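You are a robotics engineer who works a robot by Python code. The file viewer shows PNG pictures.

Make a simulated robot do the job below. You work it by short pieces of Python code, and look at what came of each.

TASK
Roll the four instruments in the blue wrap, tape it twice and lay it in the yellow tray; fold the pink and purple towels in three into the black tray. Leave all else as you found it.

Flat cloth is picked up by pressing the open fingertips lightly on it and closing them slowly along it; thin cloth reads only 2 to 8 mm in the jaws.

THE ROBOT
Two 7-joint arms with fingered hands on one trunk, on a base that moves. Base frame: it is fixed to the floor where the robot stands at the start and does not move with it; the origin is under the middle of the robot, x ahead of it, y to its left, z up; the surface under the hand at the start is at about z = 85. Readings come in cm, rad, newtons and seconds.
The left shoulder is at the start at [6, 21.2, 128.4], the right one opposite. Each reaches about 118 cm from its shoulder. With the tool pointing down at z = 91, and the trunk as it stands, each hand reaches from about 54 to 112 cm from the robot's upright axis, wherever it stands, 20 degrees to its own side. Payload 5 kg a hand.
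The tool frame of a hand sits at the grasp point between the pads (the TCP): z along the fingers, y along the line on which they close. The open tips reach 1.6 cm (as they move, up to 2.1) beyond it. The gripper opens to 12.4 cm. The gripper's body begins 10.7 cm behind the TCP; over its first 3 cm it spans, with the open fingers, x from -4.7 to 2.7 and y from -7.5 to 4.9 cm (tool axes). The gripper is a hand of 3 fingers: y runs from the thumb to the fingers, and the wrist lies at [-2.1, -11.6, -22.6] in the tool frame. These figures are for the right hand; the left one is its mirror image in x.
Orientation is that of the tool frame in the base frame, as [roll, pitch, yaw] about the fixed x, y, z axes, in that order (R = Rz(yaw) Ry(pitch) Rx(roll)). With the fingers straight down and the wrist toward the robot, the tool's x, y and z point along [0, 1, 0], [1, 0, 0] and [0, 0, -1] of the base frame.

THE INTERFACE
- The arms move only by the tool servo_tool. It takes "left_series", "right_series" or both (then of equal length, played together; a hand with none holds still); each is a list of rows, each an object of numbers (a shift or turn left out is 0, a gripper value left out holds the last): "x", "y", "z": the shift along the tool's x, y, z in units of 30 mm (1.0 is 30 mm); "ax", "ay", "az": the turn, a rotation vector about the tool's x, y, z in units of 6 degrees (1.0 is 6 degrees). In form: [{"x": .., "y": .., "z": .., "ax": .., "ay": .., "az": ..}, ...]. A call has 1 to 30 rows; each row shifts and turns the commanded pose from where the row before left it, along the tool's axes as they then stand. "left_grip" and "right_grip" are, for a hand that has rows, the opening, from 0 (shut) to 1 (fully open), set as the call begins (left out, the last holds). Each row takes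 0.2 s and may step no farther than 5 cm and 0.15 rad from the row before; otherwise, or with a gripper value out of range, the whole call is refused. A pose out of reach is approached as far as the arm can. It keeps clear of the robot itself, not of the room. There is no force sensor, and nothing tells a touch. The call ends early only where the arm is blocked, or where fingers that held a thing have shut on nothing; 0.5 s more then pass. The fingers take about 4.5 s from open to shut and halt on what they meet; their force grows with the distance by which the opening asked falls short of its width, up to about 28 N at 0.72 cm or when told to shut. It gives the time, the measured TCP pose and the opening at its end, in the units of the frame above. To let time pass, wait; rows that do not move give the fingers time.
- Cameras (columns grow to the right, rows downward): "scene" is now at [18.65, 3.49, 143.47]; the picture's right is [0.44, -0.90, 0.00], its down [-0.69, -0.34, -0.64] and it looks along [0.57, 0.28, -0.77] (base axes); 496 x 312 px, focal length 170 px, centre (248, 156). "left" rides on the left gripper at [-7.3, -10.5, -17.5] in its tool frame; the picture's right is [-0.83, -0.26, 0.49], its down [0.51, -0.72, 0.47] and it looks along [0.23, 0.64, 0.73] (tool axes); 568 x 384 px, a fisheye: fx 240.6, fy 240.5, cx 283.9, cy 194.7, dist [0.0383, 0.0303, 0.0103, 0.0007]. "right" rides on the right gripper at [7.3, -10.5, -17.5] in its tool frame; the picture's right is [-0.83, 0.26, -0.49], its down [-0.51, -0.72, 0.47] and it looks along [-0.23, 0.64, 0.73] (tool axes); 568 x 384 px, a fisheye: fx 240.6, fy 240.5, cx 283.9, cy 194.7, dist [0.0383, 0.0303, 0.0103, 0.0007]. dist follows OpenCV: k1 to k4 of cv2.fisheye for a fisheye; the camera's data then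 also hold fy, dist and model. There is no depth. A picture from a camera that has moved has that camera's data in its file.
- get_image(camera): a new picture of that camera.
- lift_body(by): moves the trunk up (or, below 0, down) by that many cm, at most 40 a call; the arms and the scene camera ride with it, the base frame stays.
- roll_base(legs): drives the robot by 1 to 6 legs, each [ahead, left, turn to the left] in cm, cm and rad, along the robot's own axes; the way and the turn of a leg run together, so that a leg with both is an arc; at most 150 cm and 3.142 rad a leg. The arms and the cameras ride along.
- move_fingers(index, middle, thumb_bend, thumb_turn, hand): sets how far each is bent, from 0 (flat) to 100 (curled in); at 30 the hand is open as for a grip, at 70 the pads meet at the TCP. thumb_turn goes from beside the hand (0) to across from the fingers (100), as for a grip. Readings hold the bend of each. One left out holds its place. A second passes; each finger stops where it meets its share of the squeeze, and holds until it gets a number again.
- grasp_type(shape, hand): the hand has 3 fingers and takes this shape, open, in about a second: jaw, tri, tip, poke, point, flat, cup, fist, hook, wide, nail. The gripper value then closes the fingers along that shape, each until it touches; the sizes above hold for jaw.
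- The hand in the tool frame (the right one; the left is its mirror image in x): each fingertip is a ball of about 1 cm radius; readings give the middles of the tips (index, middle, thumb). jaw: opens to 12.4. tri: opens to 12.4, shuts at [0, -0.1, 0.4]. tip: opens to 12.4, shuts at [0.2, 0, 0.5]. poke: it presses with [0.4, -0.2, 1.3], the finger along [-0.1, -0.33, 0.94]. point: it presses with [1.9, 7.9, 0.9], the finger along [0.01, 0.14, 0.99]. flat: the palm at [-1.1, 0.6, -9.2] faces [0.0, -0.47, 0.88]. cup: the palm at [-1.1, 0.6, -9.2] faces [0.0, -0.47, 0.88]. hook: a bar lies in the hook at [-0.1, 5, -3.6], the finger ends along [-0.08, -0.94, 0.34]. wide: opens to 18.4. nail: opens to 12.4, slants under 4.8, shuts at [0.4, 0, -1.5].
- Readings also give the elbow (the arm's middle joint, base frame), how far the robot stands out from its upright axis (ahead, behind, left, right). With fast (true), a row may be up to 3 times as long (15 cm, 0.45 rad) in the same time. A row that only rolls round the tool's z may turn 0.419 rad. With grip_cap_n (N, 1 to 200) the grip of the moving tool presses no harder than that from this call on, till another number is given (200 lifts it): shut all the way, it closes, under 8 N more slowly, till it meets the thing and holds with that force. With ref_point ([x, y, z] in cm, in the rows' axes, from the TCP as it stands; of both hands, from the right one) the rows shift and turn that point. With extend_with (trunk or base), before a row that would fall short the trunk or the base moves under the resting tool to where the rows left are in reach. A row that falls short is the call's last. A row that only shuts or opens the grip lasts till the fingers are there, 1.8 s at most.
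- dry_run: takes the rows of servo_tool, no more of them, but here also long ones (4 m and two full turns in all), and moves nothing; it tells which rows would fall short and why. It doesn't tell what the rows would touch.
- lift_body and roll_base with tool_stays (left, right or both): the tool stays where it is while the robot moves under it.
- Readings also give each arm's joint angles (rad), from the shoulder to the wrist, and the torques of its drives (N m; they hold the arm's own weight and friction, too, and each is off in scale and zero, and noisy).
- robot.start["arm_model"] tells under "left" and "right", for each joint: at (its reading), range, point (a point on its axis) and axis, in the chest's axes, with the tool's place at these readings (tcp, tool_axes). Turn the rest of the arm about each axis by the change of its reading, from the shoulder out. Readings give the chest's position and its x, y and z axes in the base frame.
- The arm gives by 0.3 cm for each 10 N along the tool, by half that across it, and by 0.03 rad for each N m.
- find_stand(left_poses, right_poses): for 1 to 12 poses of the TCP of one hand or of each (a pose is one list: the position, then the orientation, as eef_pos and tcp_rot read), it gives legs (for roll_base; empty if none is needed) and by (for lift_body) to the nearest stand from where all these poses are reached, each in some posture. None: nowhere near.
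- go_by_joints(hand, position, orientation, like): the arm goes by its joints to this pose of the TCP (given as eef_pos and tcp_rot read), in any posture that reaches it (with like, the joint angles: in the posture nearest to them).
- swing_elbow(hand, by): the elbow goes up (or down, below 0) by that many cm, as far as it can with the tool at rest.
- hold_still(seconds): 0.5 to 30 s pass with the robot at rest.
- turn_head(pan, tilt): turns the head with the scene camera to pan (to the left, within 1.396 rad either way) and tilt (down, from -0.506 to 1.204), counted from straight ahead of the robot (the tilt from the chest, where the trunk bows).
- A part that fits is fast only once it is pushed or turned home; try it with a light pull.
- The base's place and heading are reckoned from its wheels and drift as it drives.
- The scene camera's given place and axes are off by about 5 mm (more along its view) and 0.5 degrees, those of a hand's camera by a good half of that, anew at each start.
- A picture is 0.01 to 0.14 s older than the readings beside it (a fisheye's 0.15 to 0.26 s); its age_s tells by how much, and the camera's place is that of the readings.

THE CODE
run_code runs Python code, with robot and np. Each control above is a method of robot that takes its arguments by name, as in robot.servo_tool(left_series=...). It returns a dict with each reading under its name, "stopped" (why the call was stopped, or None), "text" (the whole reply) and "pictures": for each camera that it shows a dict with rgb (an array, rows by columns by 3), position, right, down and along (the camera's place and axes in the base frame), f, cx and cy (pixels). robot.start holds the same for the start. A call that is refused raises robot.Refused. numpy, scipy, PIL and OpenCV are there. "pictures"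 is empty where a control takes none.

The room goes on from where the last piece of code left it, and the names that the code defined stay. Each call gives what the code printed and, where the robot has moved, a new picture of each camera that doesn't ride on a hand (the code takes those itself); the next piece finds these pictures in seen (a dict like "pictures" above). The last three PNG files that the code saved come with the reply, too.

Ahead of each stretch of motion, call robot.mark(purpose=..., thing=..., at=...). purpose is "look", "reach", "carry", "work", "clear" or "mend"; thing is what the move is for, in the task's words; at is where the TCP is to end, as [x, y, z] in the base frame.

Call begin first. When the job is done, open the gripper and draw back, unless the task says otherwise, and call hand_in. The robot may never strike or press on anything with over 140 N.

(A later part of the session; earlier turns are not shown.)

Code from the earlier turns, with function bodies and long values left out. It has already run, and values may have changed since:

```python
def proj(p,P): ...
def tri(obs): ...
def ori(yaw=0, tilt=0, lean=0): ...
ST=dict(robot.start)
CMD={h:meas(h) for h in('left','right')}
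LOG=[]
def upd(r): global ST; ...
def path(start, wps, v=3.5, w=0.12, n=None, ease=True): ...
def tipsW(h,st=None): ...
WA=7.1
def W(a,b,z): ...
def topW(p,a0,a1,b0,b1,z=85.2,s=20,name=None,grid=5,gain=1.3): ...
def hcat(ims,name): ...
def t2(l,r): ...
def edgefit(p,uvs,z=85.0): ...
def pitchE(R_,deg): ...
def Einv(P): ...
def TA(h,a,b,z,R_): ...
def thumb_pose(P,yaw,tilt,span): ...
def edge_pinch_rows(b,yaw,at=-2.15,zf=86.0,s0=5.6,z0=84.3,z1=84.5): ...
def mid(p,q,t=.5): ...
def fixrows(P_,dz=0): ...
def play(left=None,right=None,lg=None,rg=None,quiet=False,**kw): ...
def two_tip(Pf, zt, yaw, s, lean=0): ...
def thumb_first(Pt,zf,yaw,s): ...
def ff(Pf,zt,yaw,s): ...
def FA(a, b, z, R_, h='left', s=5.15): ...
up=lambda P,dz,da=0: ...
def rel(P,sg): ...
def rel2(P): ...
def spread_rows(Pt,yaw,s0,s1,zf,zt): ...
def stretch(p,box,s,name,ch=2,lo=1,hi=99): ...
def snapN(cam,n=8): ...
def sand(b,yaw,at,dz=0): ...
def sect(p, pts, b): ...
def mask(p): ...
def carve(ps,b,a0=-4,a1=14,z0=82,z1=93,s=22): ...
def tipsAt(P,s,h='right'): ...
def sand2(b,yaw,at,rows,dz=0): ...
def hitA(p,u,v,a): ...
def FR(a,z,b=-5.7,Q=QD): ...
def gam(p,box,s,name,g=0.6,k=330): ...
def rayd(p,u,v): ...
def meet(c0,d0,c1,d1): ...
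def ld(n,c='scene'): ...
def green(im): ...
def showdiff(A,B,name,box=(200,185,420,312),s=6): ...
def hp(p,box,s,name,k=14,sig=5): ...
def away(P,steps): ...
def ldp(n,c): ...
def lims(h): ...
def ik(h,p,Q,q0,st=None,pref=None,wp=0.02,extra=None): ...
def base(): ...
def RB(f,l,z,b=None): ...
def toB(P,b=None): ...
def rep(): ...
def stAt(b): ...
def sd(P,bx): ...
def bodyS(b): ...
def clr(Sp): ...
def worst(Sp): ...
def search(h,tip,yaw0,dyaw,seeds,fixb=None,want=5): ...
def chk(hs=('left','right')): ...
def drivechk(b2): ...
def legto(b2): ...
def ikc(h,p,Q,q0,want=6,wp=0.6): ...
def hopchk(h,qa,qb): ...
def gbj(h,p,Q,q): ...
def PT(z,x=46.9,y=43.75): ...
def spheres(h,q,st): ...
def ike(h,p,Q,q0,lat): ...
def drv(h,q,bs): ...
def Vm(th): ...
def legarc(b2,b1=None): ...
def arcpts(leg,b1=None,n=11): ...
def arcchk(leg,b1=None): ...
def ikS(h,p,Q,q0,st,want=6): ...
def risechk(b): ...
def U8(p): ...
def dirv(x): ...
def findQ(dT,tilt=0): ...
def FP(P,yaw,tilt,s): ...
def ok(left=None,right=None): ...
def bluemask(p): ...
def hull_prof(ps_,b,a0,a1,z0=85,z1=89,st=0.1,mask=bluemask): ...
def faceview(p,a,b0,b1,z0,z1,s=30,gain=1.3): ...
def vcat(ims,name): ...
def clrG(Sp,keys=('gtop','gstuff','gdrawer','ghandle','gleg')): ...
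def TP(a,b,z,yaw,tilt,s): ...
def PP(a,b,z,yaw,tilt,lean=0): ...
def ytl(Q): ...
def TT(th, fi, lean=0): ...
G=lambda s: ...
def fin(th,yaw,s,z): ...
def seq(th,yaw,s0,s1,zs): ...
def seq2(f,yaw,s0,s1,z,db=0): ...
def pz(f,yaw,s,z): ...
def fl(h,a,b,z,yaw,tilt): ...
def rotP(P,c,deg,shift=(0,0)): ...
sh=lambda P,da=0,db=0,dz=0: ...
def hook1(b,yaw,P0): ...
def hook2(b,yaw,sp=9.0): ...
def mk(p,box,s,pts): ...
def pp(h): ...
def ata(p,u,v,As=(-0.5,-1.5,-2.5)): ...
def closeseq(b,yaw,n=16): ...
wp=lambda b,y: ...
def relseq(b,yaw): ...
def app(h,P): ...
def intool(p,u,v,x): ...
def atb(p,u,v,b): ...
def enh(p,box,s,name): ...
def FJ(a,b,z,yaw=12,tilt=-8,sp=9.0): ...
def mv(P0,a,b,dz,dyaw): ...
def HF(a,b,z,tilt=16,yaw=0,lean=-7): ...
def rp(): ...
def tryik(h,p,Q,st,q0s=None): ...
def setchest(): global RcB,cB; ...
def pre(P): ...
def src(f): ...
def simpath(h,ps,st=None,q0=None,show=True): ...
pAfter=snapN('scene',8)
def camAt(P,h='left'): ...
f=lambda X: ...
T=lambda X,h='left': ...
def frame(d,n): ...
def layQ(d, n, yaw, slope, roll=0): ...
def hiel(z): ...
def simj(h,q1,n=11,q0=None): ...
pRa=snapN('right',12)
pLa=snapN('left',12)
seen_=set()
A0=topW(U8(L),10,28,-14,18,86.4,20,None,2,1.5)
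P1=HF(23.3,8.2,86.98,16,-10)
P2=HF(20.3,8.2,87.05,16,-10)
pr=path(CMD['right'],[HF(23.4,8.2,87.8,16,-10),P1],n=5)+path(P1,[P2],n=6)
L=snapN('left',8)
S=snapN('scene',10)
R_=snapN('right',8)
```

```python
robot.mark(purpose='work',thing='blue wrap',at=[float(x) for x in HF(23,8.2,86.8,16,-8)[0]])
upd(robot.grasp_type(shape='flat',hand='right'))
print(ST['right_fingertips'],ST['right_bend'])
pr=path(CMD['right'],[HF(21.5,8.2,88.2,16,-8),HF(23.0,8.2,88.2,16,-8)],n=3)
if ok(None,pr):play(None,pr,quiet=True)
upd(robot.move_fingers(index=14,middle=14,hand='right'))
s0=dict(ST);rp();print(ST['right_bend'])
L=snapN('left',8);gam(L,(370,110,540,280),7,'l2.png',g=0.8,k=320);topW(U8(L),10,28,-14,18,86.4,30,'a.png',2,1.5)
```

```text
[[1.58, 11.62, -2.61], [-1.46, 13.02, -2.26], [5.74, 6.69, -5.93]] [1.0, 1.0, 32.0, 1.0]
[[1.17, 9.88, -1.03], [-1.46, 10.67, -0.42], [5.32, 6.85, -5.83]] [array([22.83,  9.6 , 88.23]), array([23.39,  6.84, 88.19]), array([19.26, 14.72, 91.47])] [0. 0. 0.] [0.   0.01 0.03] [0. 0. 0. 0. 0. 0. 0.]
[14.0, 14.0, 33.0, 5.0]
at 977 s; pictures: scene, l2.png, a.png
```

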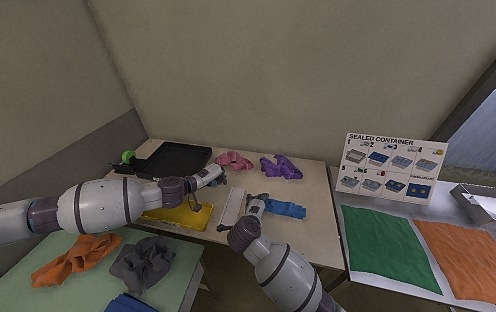

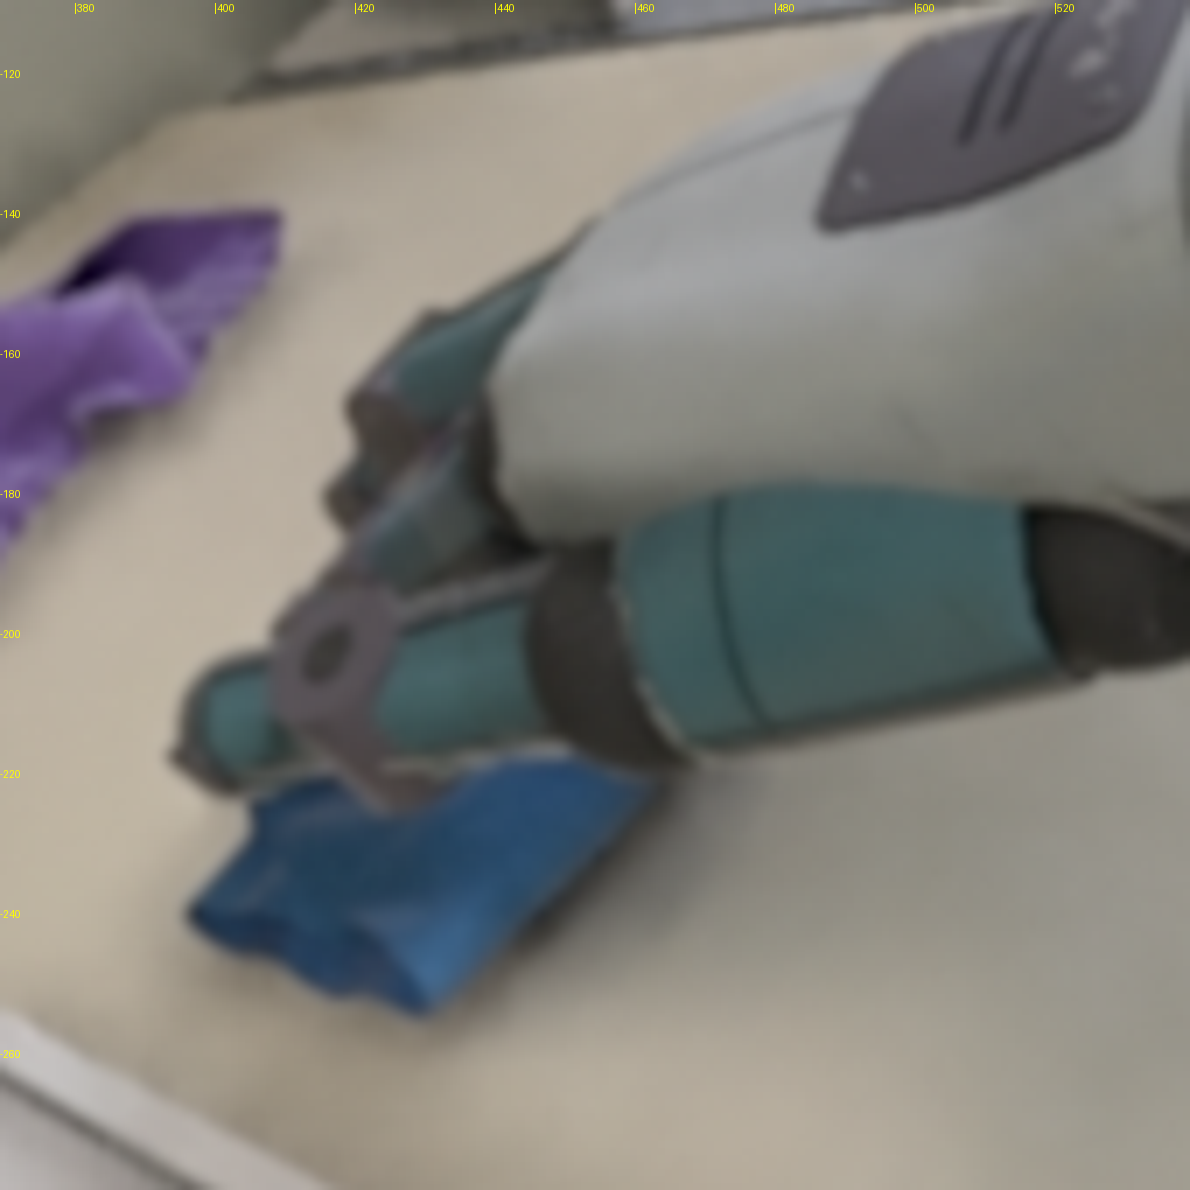

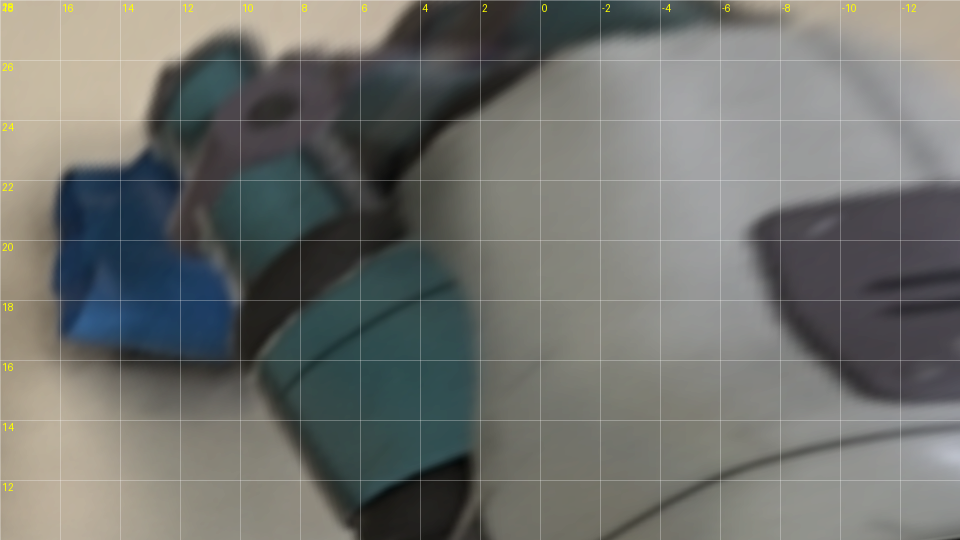

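```python
P1=HF(22.8,8.2,86.62,16,-8)
pr=path(CMD['right'],[P1],n=4)
if ok(None,pr):play(None,pr,quiet=True)
rp();print(ST['right_bend'])
L=snapN('left',8);gam(L,(370,110,540,280),7,'l2.png',g=0.8,k=320)
S=snapN('scene',10);gam(S,(225,180,320,235),12,'s1.png',g=0.8,k=380)
```

```text
[[1.17, 9.88, -1.03], [-1.46, 10.67, -0.42], [5.32, 6.85, -5.83]] [array([22.66,  9.58, 86.65]), array([23.22,  6.83, 86.61]), array([19.09, 14.71, 89.88])] [0.5 0.  0.9] [0.04 0.   0.01] [-0.13  1.42 -0.85 -0.24  0.23 -0.12  0.02]
[15.0, 14.0, 33.0, 5.0]
at 979 s; pictures: scene, l2.png, s1.png
```

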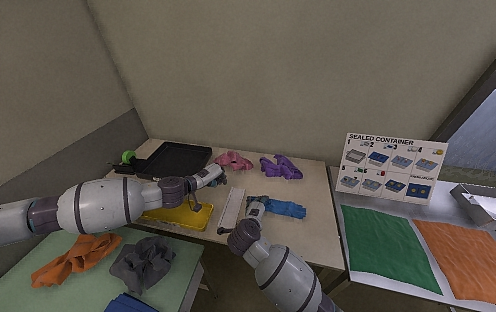

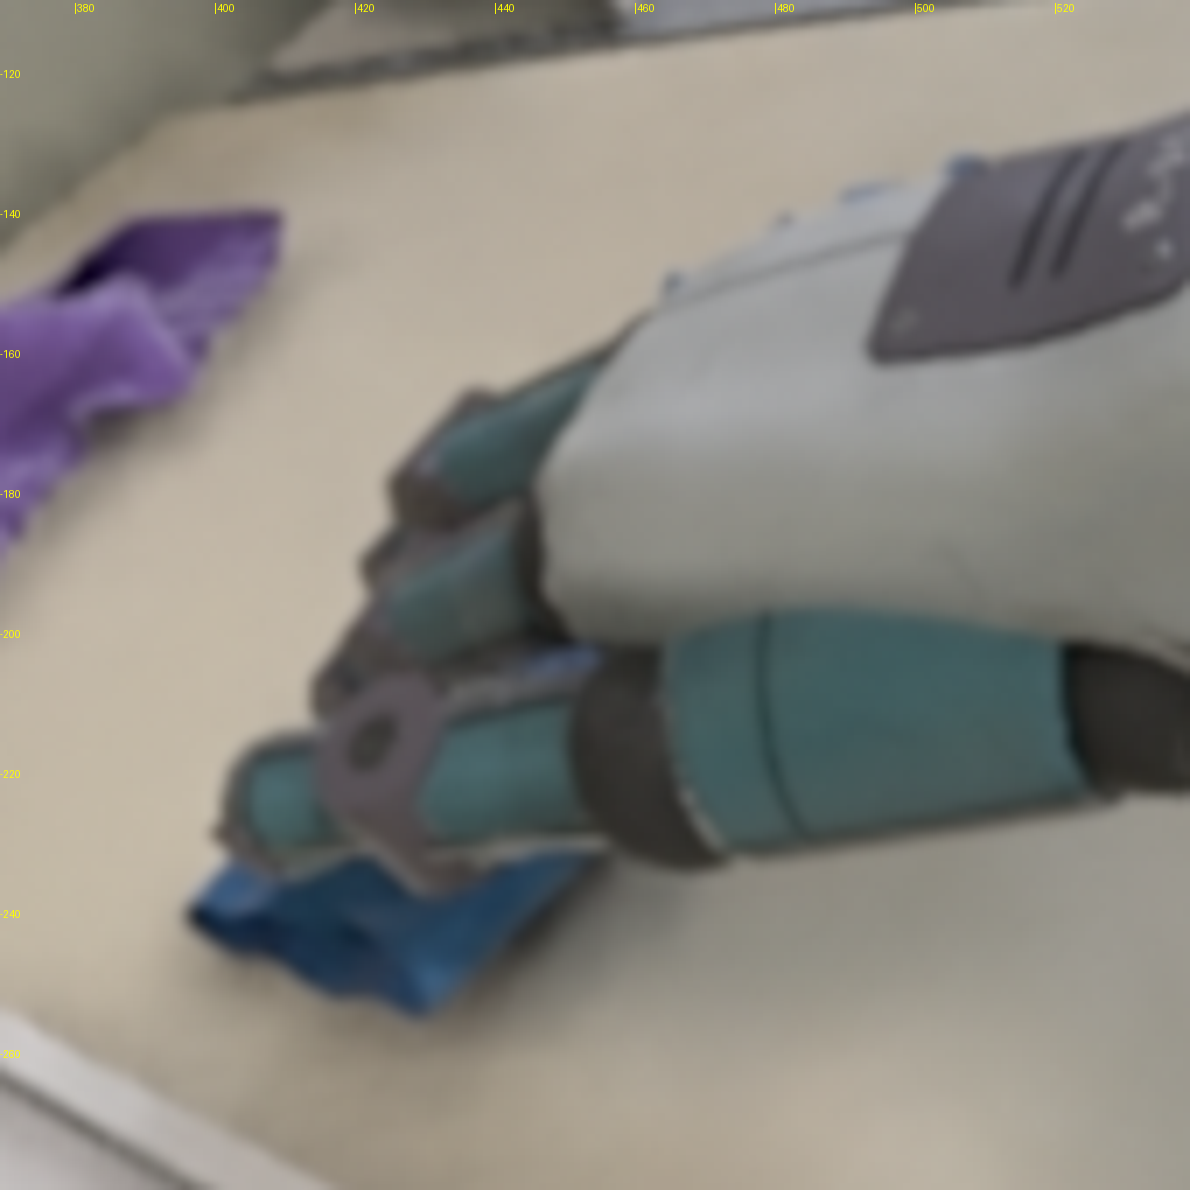

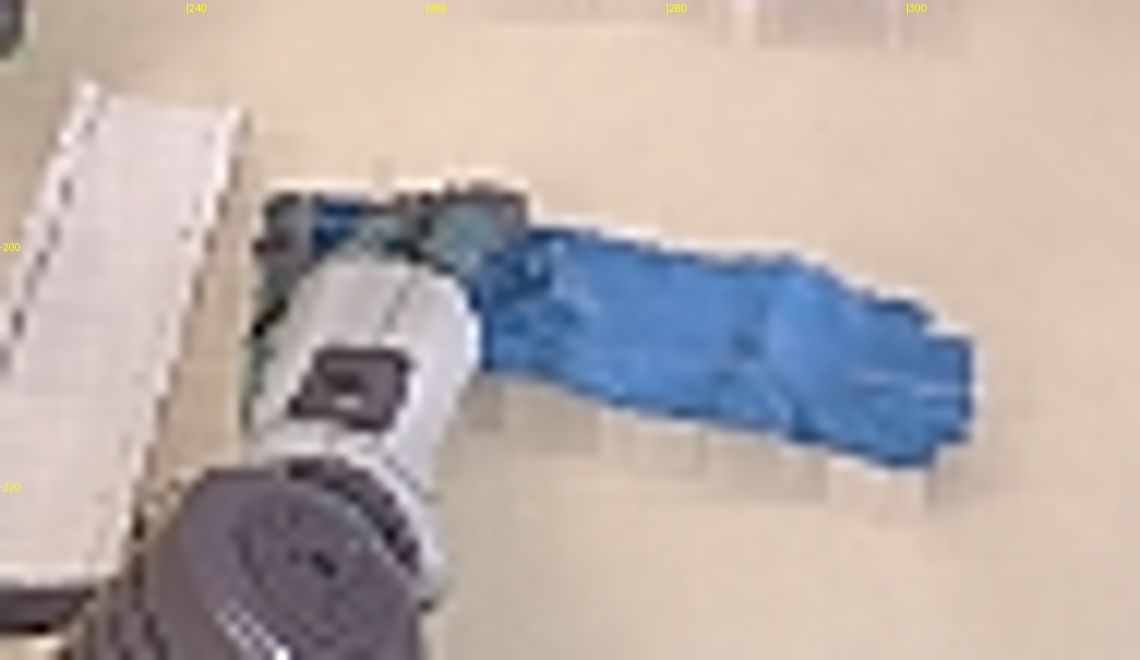

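```python
S0=S;L0=L
P2=HF(19.3,8.2,86.7,16,-8)
pr=path(CMD['right'],[P2],n=7)
if ok(None,pr):play(None,pr,quiet=True)
rp();print(ST['right_bend'])
L=snapN('left',8);gam(L,(370,110,540,280),7,'l2.png',g=0.8,k=320)
S=snapN('scene',10);vcat([topW(U8(S0),12,30,-14,18,86.4,30,None,2,1.3),topW(U8(S),12,30,-14,18,86.4,30,None,2,1.3)],'a.png')
```

```text
[[1.17, 9.88, -1.03], [-1.54, 10.65, -0.47], [5.32, 6.85, -5.83]] [array([19.17,  9.61, 86.69]), array([19.68,  6.78, 86.71]), array([15.59, 14.73, 89.92])] [1.9 0.5 1. ] [ 0.04  0.02 -0.03] [-2.78  1.24 -1.92 -0.64  0.32 -0.27 -0.03]
[15.0, 13.0, 33.0, 5.0]
at 981 s; pictures: scene, l2.png, a.png
```

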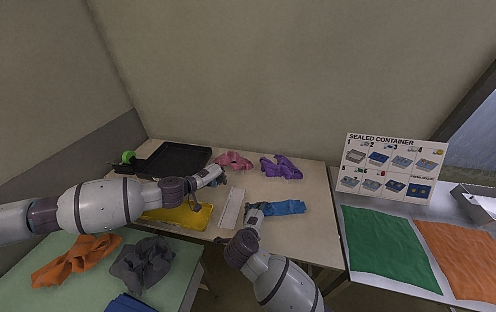

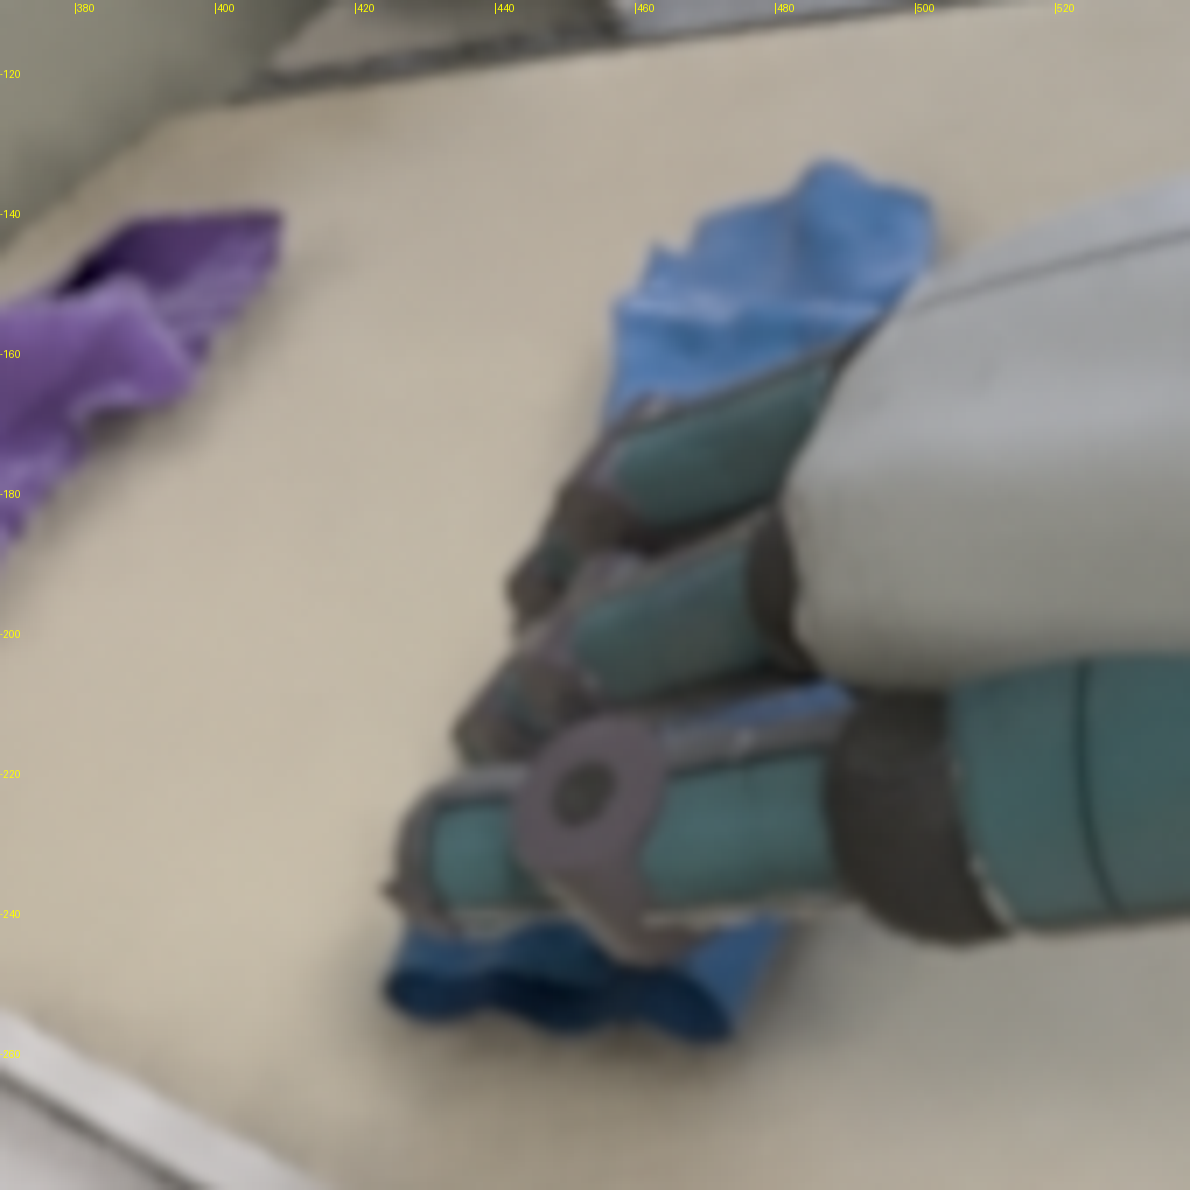

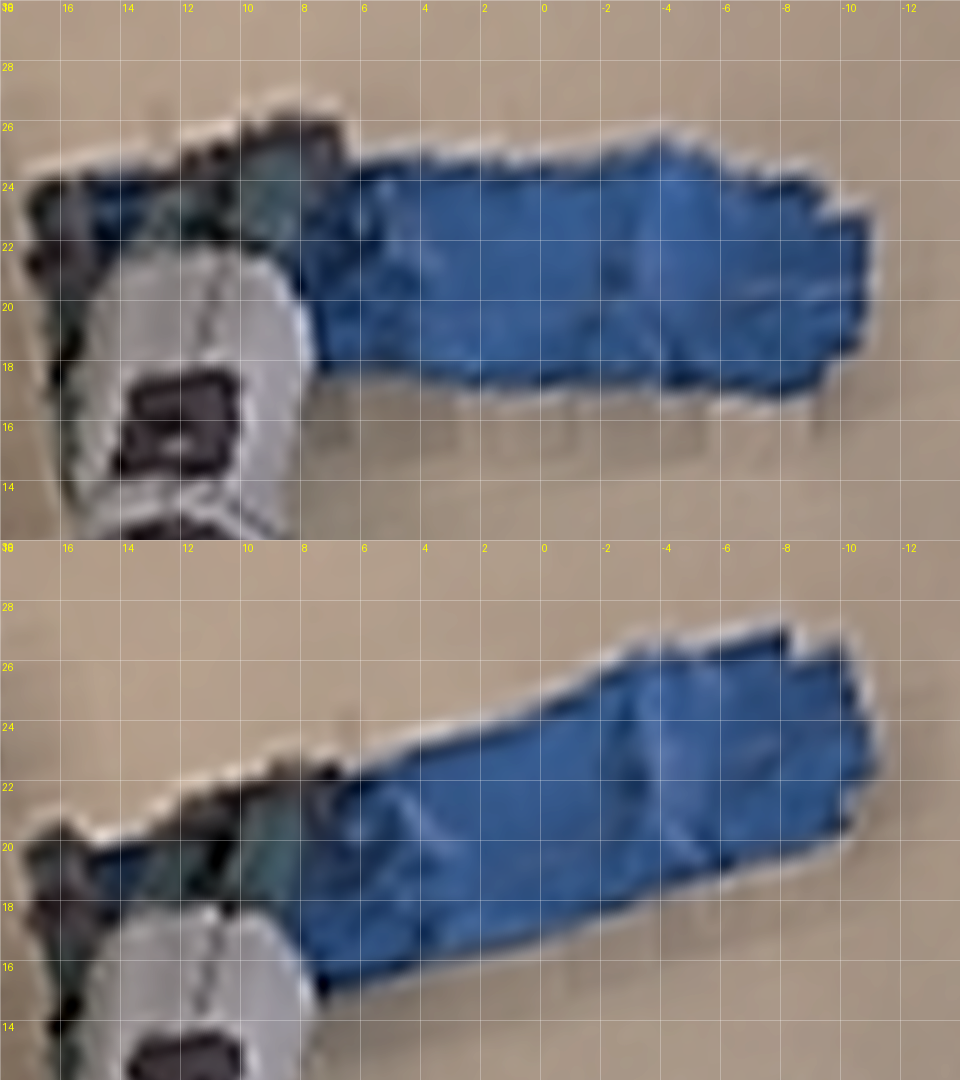

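```python
P2=HF(23.6,-3.0,89.0,16,0)
pr=path(CMD['right'],[HF(19.8,8.0,88.6,16,-8),HF(22,3,89.4,16,-4),P2],n=7)
if ok(None,pr):
    robot.mark(purpose='mend',thing='blue wrap',at=[float(x) for x in P2[0]])
    play(None,pr,quiet=True)
s0=dict(ST);rp()
L=snapN('left',12);gam(L,(390,110,540,280),7,'l2.png',g=0.9,k=340)
S=snapN('scene',10);vcat([topW(U8(L),8,28,-14,18,86.4,30,None,2,1.5),topW(U8(S),8,30,-14,18,86.4,30,None,2,1.3)],'a.png')
```

```text
[[1.17, 9.88, -1.03], [-1.43, 10.55, -0.35], [5.32, 6.85, -5.83]] [array([23.33, -1.72, 89.09]), array([24.16, -4.36, 88.95]), array([19.11,  2.87, 92.33])] [0. 0. 0.] [ 0.09 -0.01  0.08] [0. 0. 0. 0. 0. 0. 0.]
at 982 s; pictures: scene, l2.png, a.png
```

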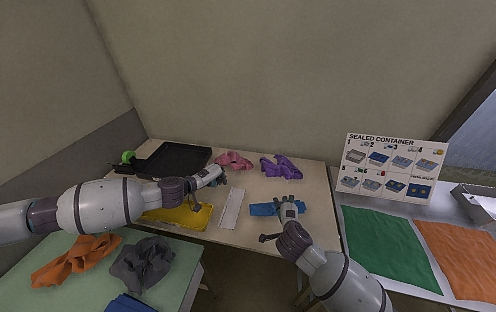

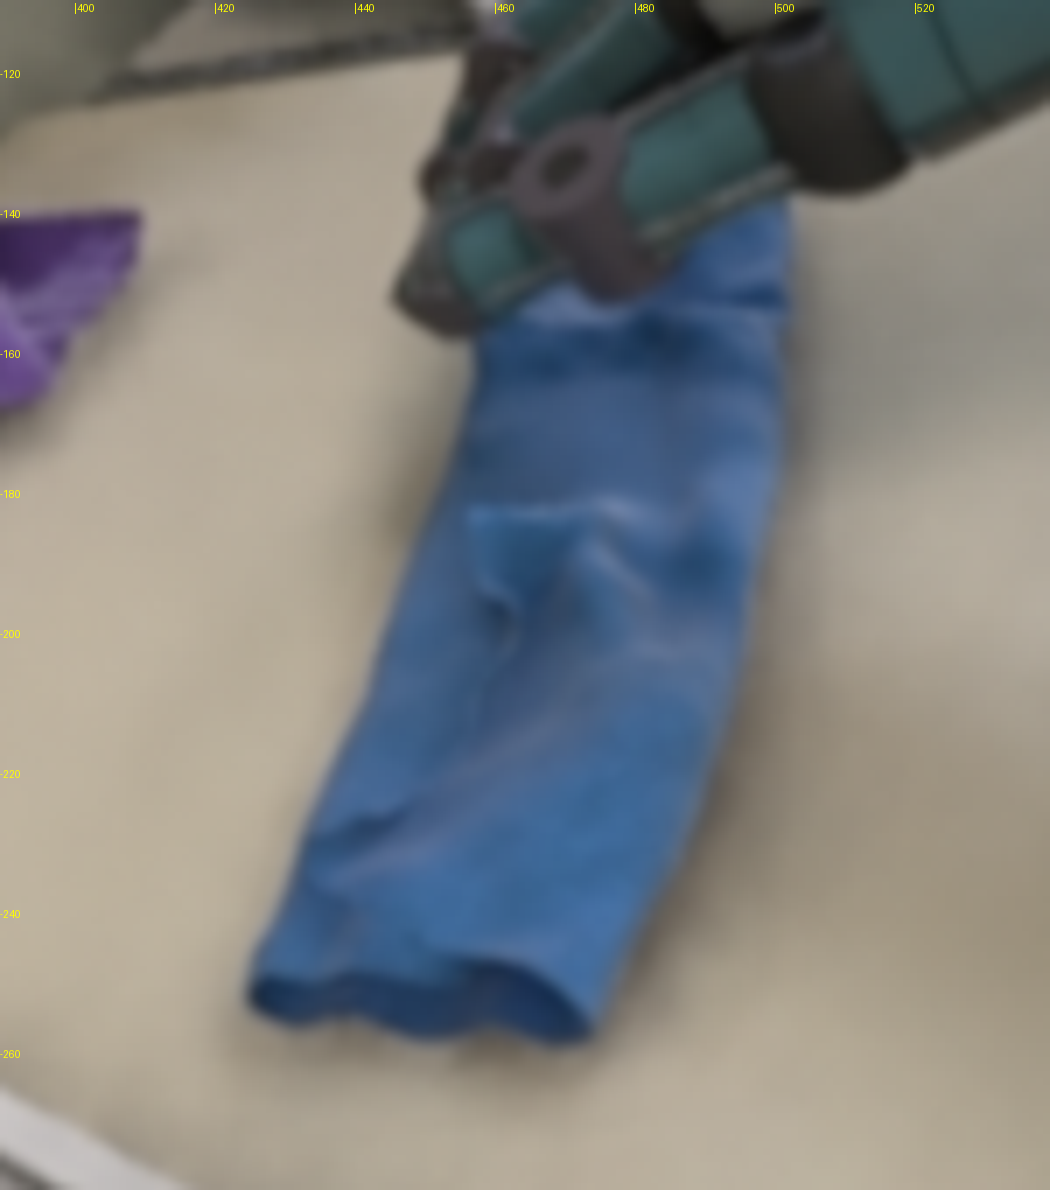

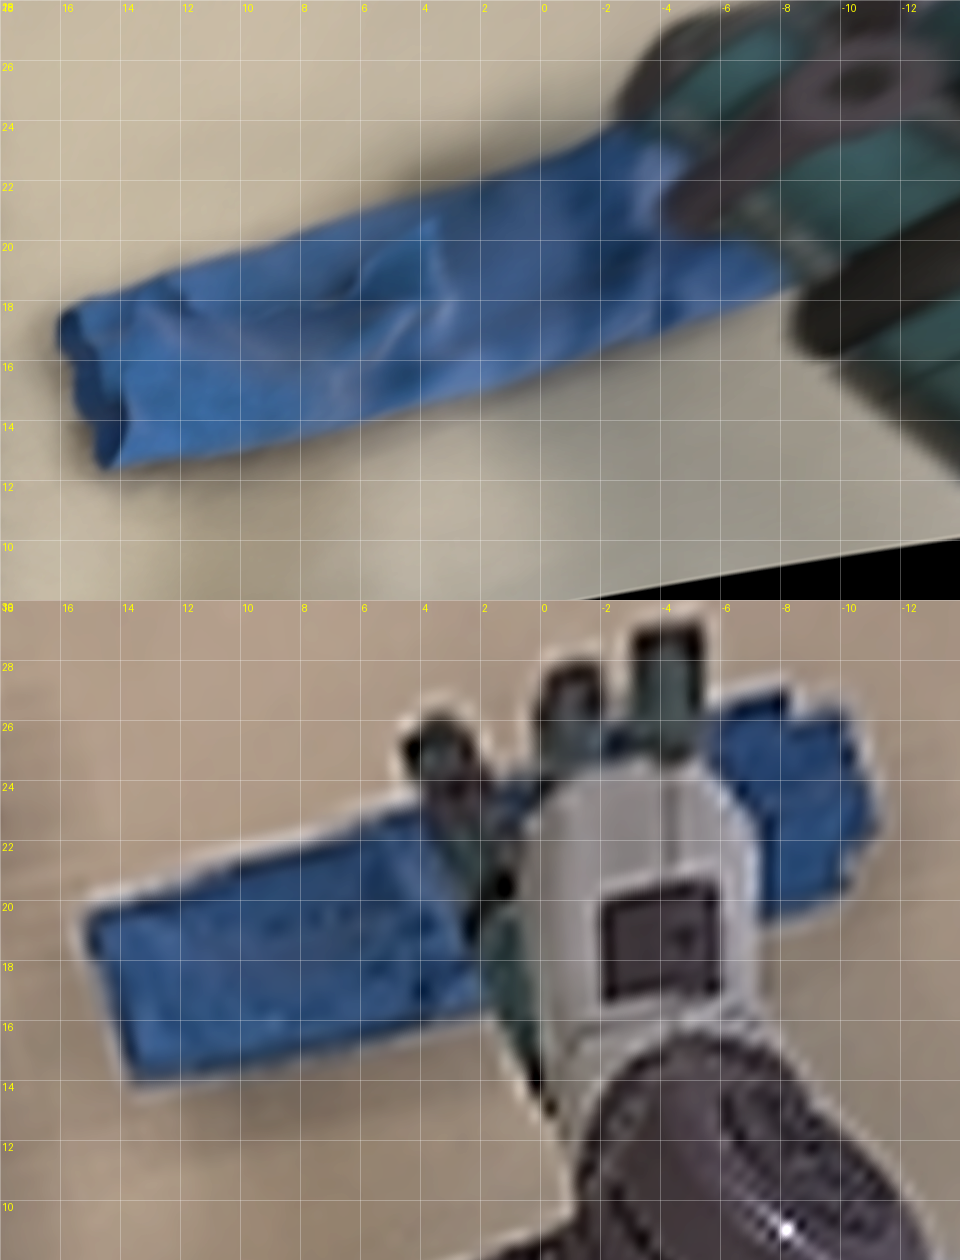

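```python
P1=HF(22.7,-3.0,87.1,16,0)
pr=path(CMD['right'],[P1],n=4)
if ok(None,pr):
    robot.mark(purpose='work',thing='blue wrap',at=[float(x) for x in HF(19.7,-3.0,87.1,16,0)[0]])
    play(None,pr,quiet=True)
rp()
L=snapN('left',8);gam(L,(390,100,540,270),7,'l2.png',g=0.9,k=340)
```

```text
[[1.17, 9.88, -1.03], [-1.43, 10.55, -0.35], [5.32, 6.85, -5.83]] [array([22.35, -1.7 , 87.16]), array([23.17, -4.34, 87.02]), array([18.11,  2.88, 90.4 ])] [ 0.6  0.2 -1. ] [ 0.02 -0.    0.03] [-1.43 -0.53  0.61  0.54 -0.08  0.06 -0.08]
at 984 s; pictures: scene, l2.png
```

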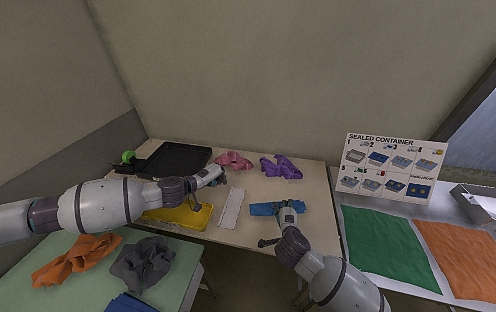

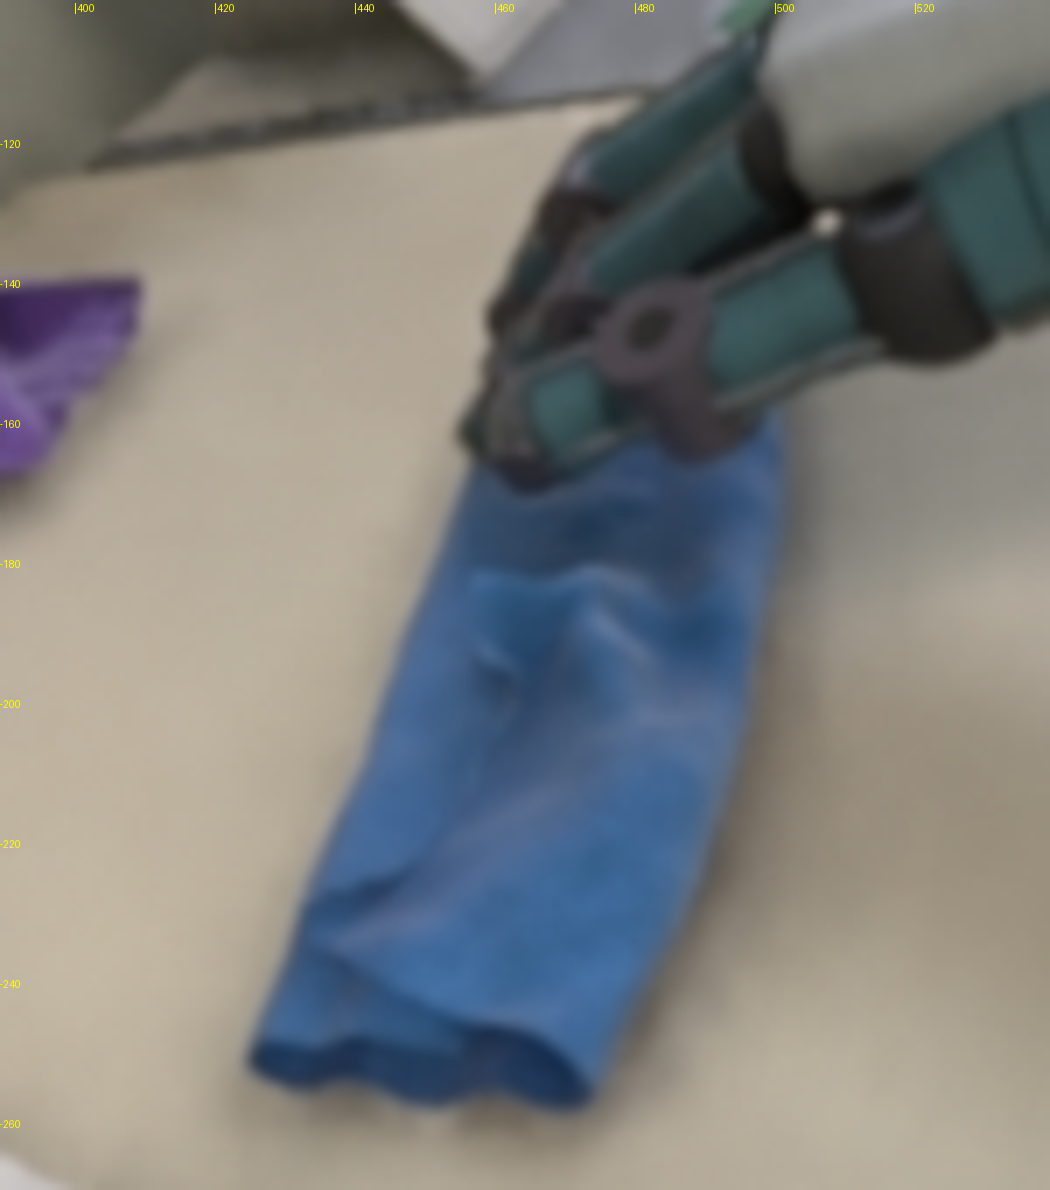

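```python
L0=L
P2=HF(20.0,-3.3,86.85,16,0)
pr=[HF(22.7,-3.0,86.85,16,0)]*2;pr+=path(pr[-1],[P2],n=6)
if ok(None,pr):play(None,pr,quiet=True)
rp()
L=snapN('left',8);gam(L,(390,100,540,270),7,'l2.png',g=0.9,k=340)
S=snapN('scene',10);vcat([topW(U8(L),8,28,-14,18,86.4,30,None,2,1.5),topW(U8(S),8,30,-14,18,86.4,30,None,2,1.3)],'a.png')
```

```text
[[1.26, 9.96, -1.17], [-1.48, 10.54, -0.37], [5.32, 6.85, -5.83]] [array([19.75, -1.88, 87.07]), array([20.52, -4.67, 86.8 ]), array([15.49,  2.61, 90.16])] [ 3.8  0.4 -1.6] [0.07 0.04 0.04] [-3.45 -0.02 -1.17  1.14  0.33 -0.09 -0.01]
at 986 s; pictures: scene, l2.png, a.png
```

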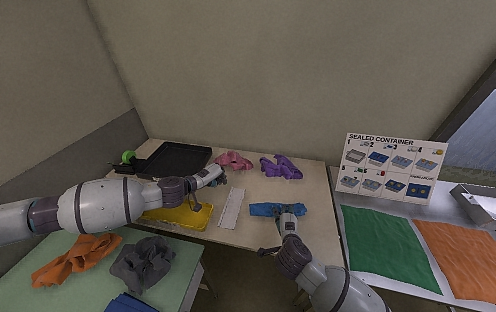

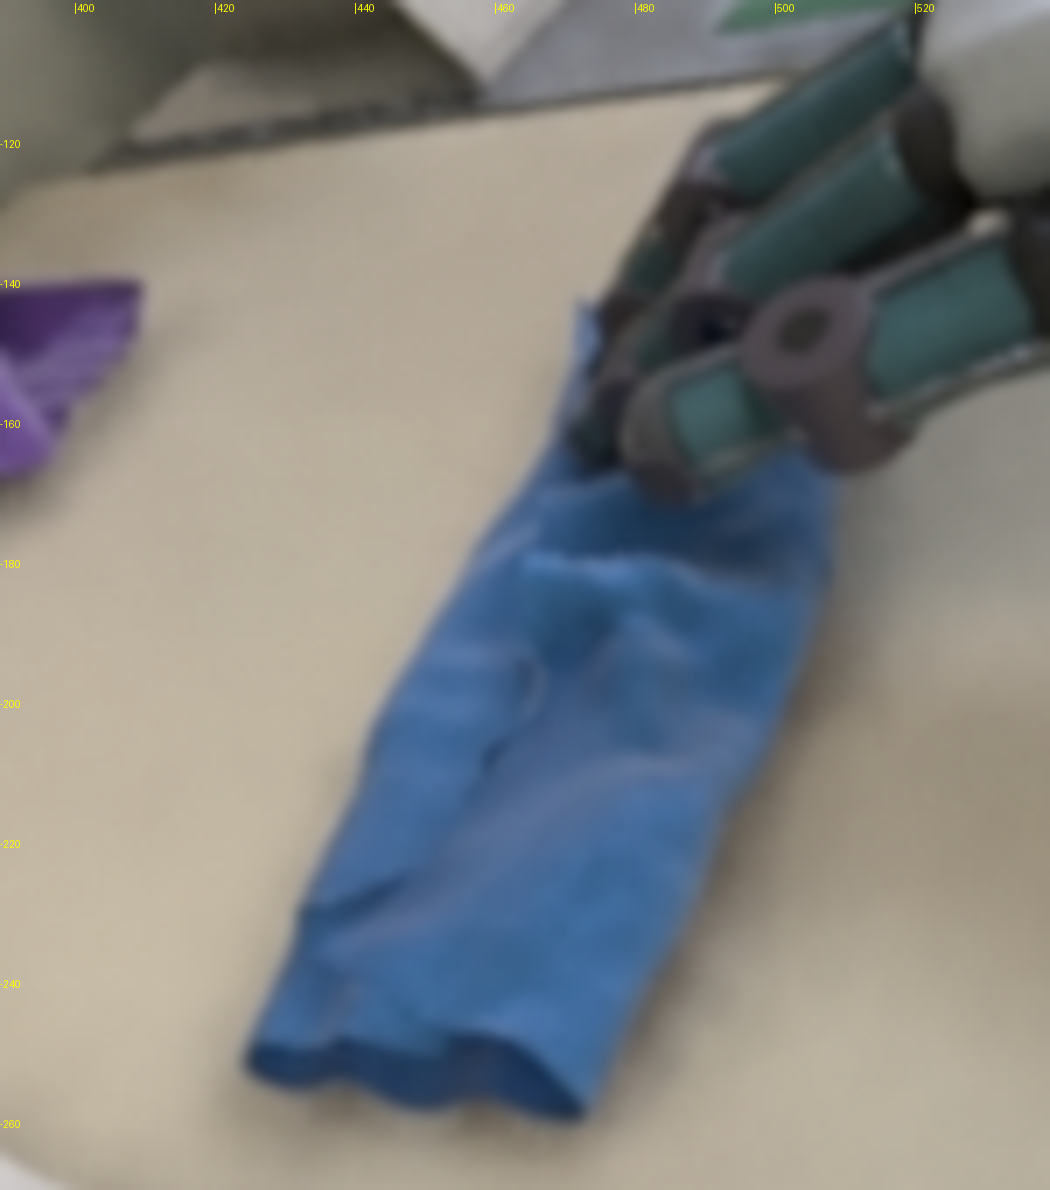

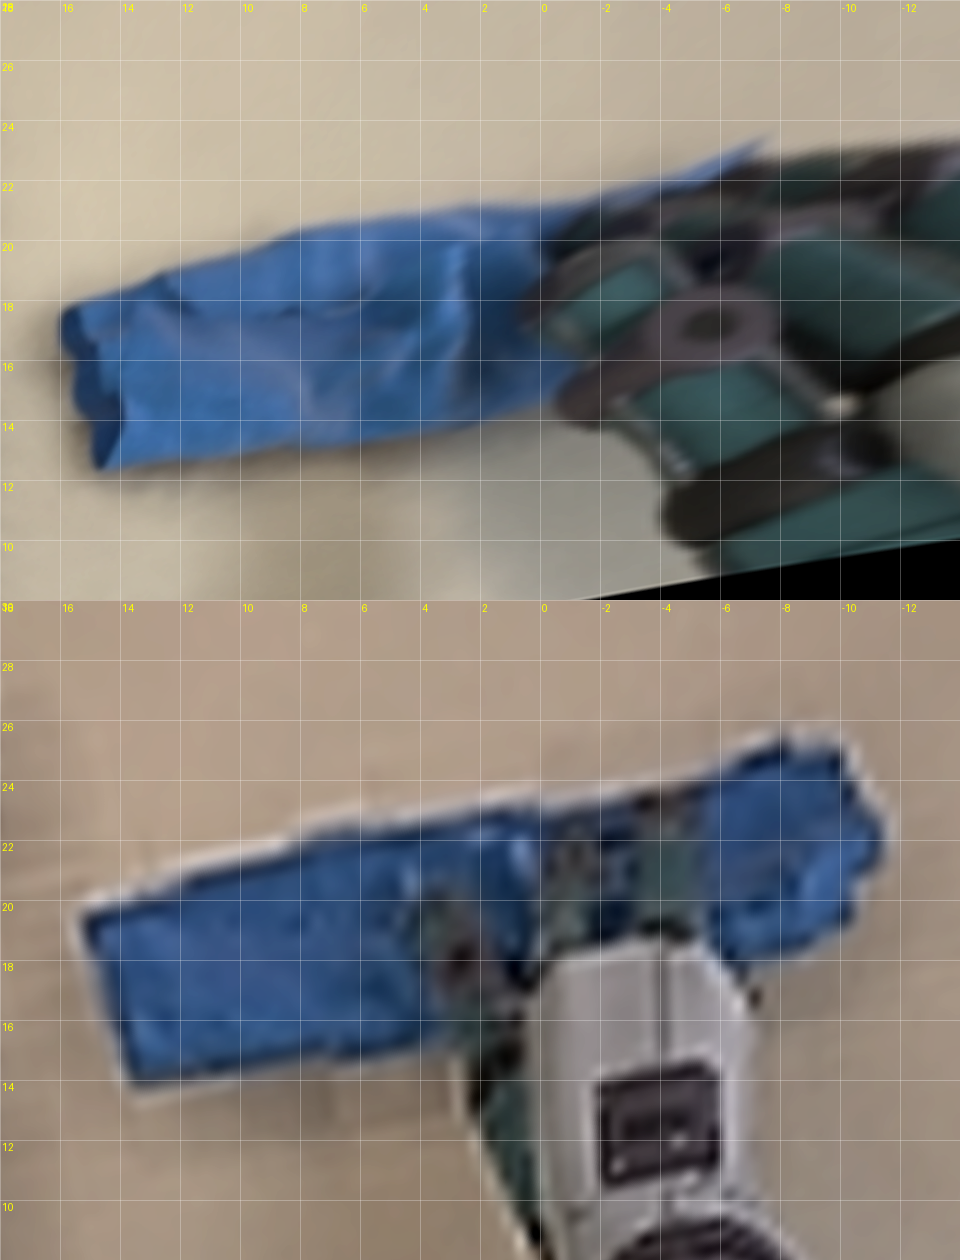

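```python
L0=L
P2=HF(16.7,-3.6,86.88,16,0)
pr=path(CMD['right'],[P2],n=7)
if ok(None,pr):play(None,pr,quiet=True)
rp()
L=snapN('left',8);gam(L,(390,100,540,270),7,'l2.png',g=0.9,k=340)
S=snapN('scene',10);vcat([topW(U8(L),8,28,-14,18,86.4,30,None,2,1.5),topW(U8(S),8,30,-14,18,86.4,30,None,2,1.3)],'a.png')
```

```text
[[1.26, 9.96, -1.17], [-1.48, 10.54, -0.37], [5.32, 6.85, -5.83]] [array([16.46, -2.19, 87.12]), array([17.23, -4.99, 86.85]), array([12.18,  2.29, 90.19])] [ 5.   1.2 -1.5] [0.09 0.01 0.04] [-6.83  0.03 -2.86  0.4   0.28 -0.26 -0.04]
at 988 s; pictures: scene, l2.png, a.png
```

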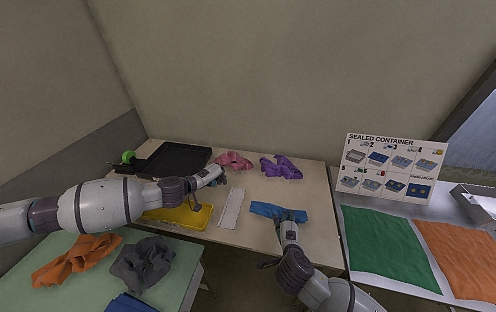

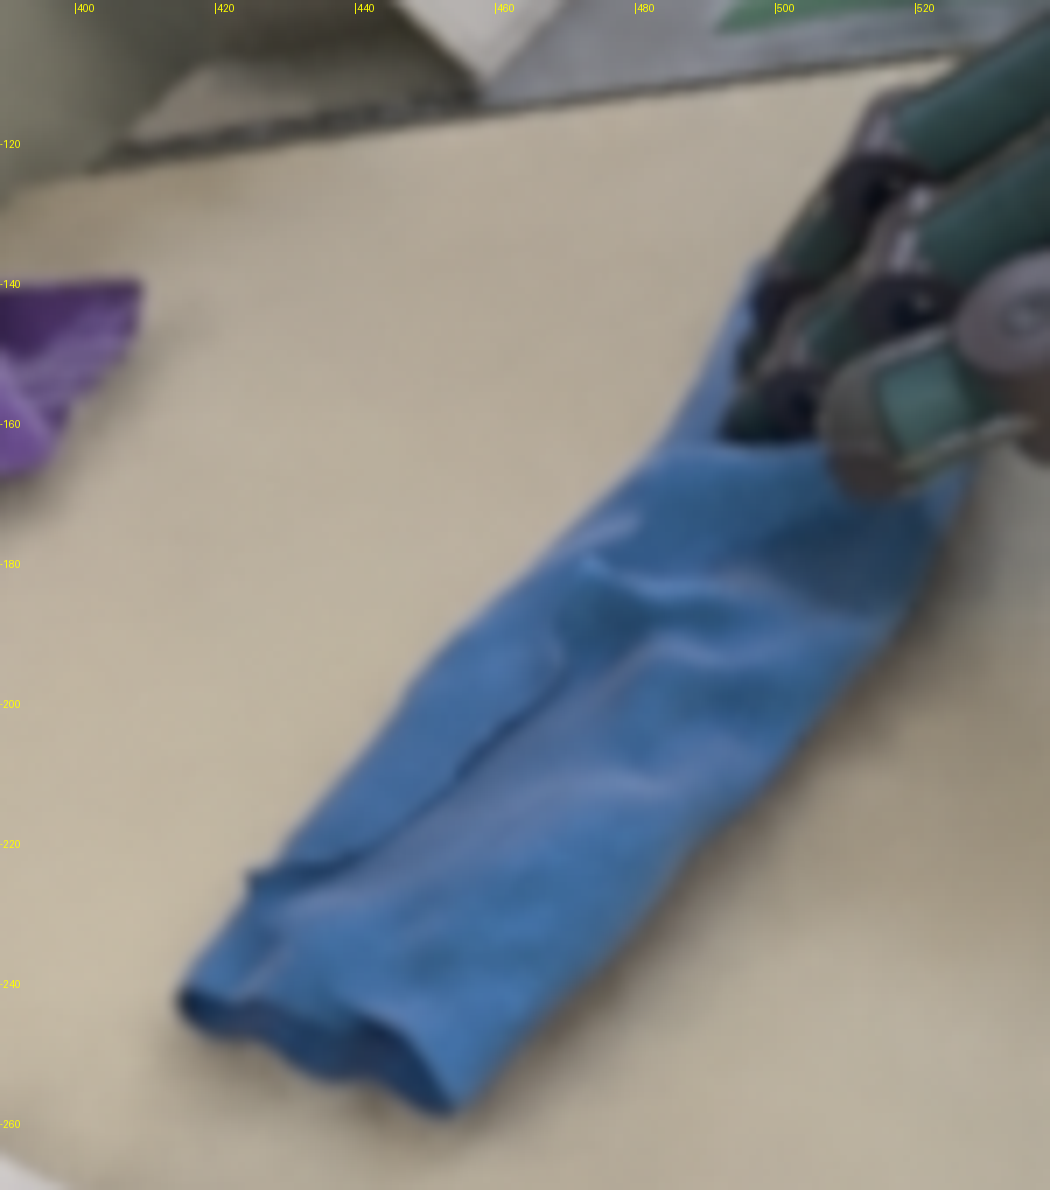

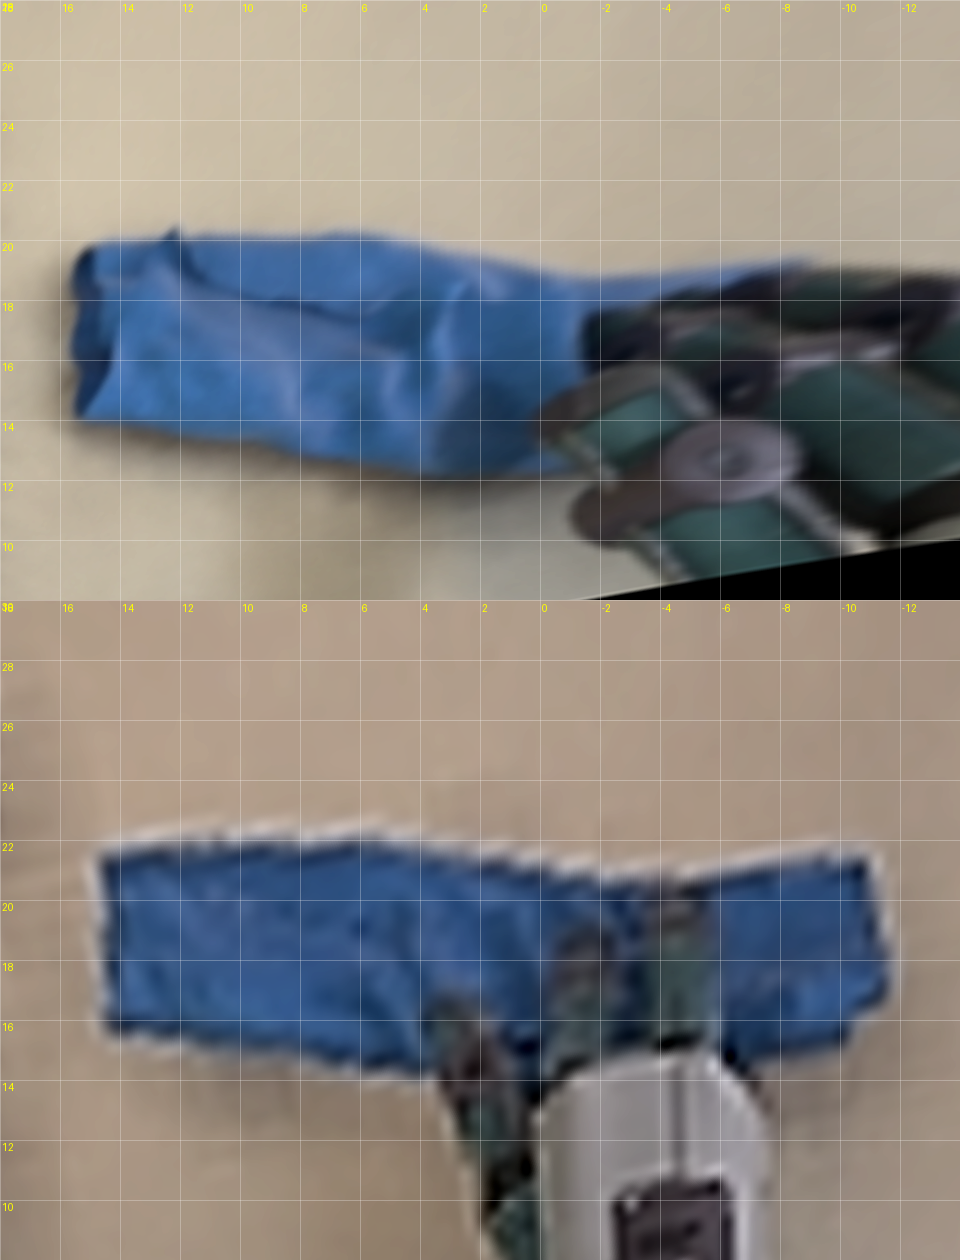

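```python
L0=L
P2=HF(14.2,-3.5,86.88,16,0)
pr=path(CMD['right'],[P2],n=6)
if ok(None,pr):play(None,pr,quiet=True)
rp()
L=snapN('left',8);gam(L,(400,100,560,270),7,'l2.png',g=0.9,k=340)
S=snapN('scene',10);vcat([topW(U8(L),6,26,-14,18,86.4,30,None,2,1.5),topW(U8(S),8,28,-14,18,86.4,30,None,2,1.3)],'a.png')
```

```text
[[1.26, 9.96, -1.17], [-1.48, 10.54, -0.37], [5.32, 6.85, -5.83]] [array([13.98, -2.09, 87.1 ]), array([14.75, -4.89, 86.83]), array([ 9.71,  2.4 , 90.17])] [ 6.7  0.3 -1.8] [0.12 0.03 0.02] [-9.   -1.33 -4.53  0.2   0.49 -0.11  0.04]
at 989 s; pictures: scene, l2.png, a.png
```

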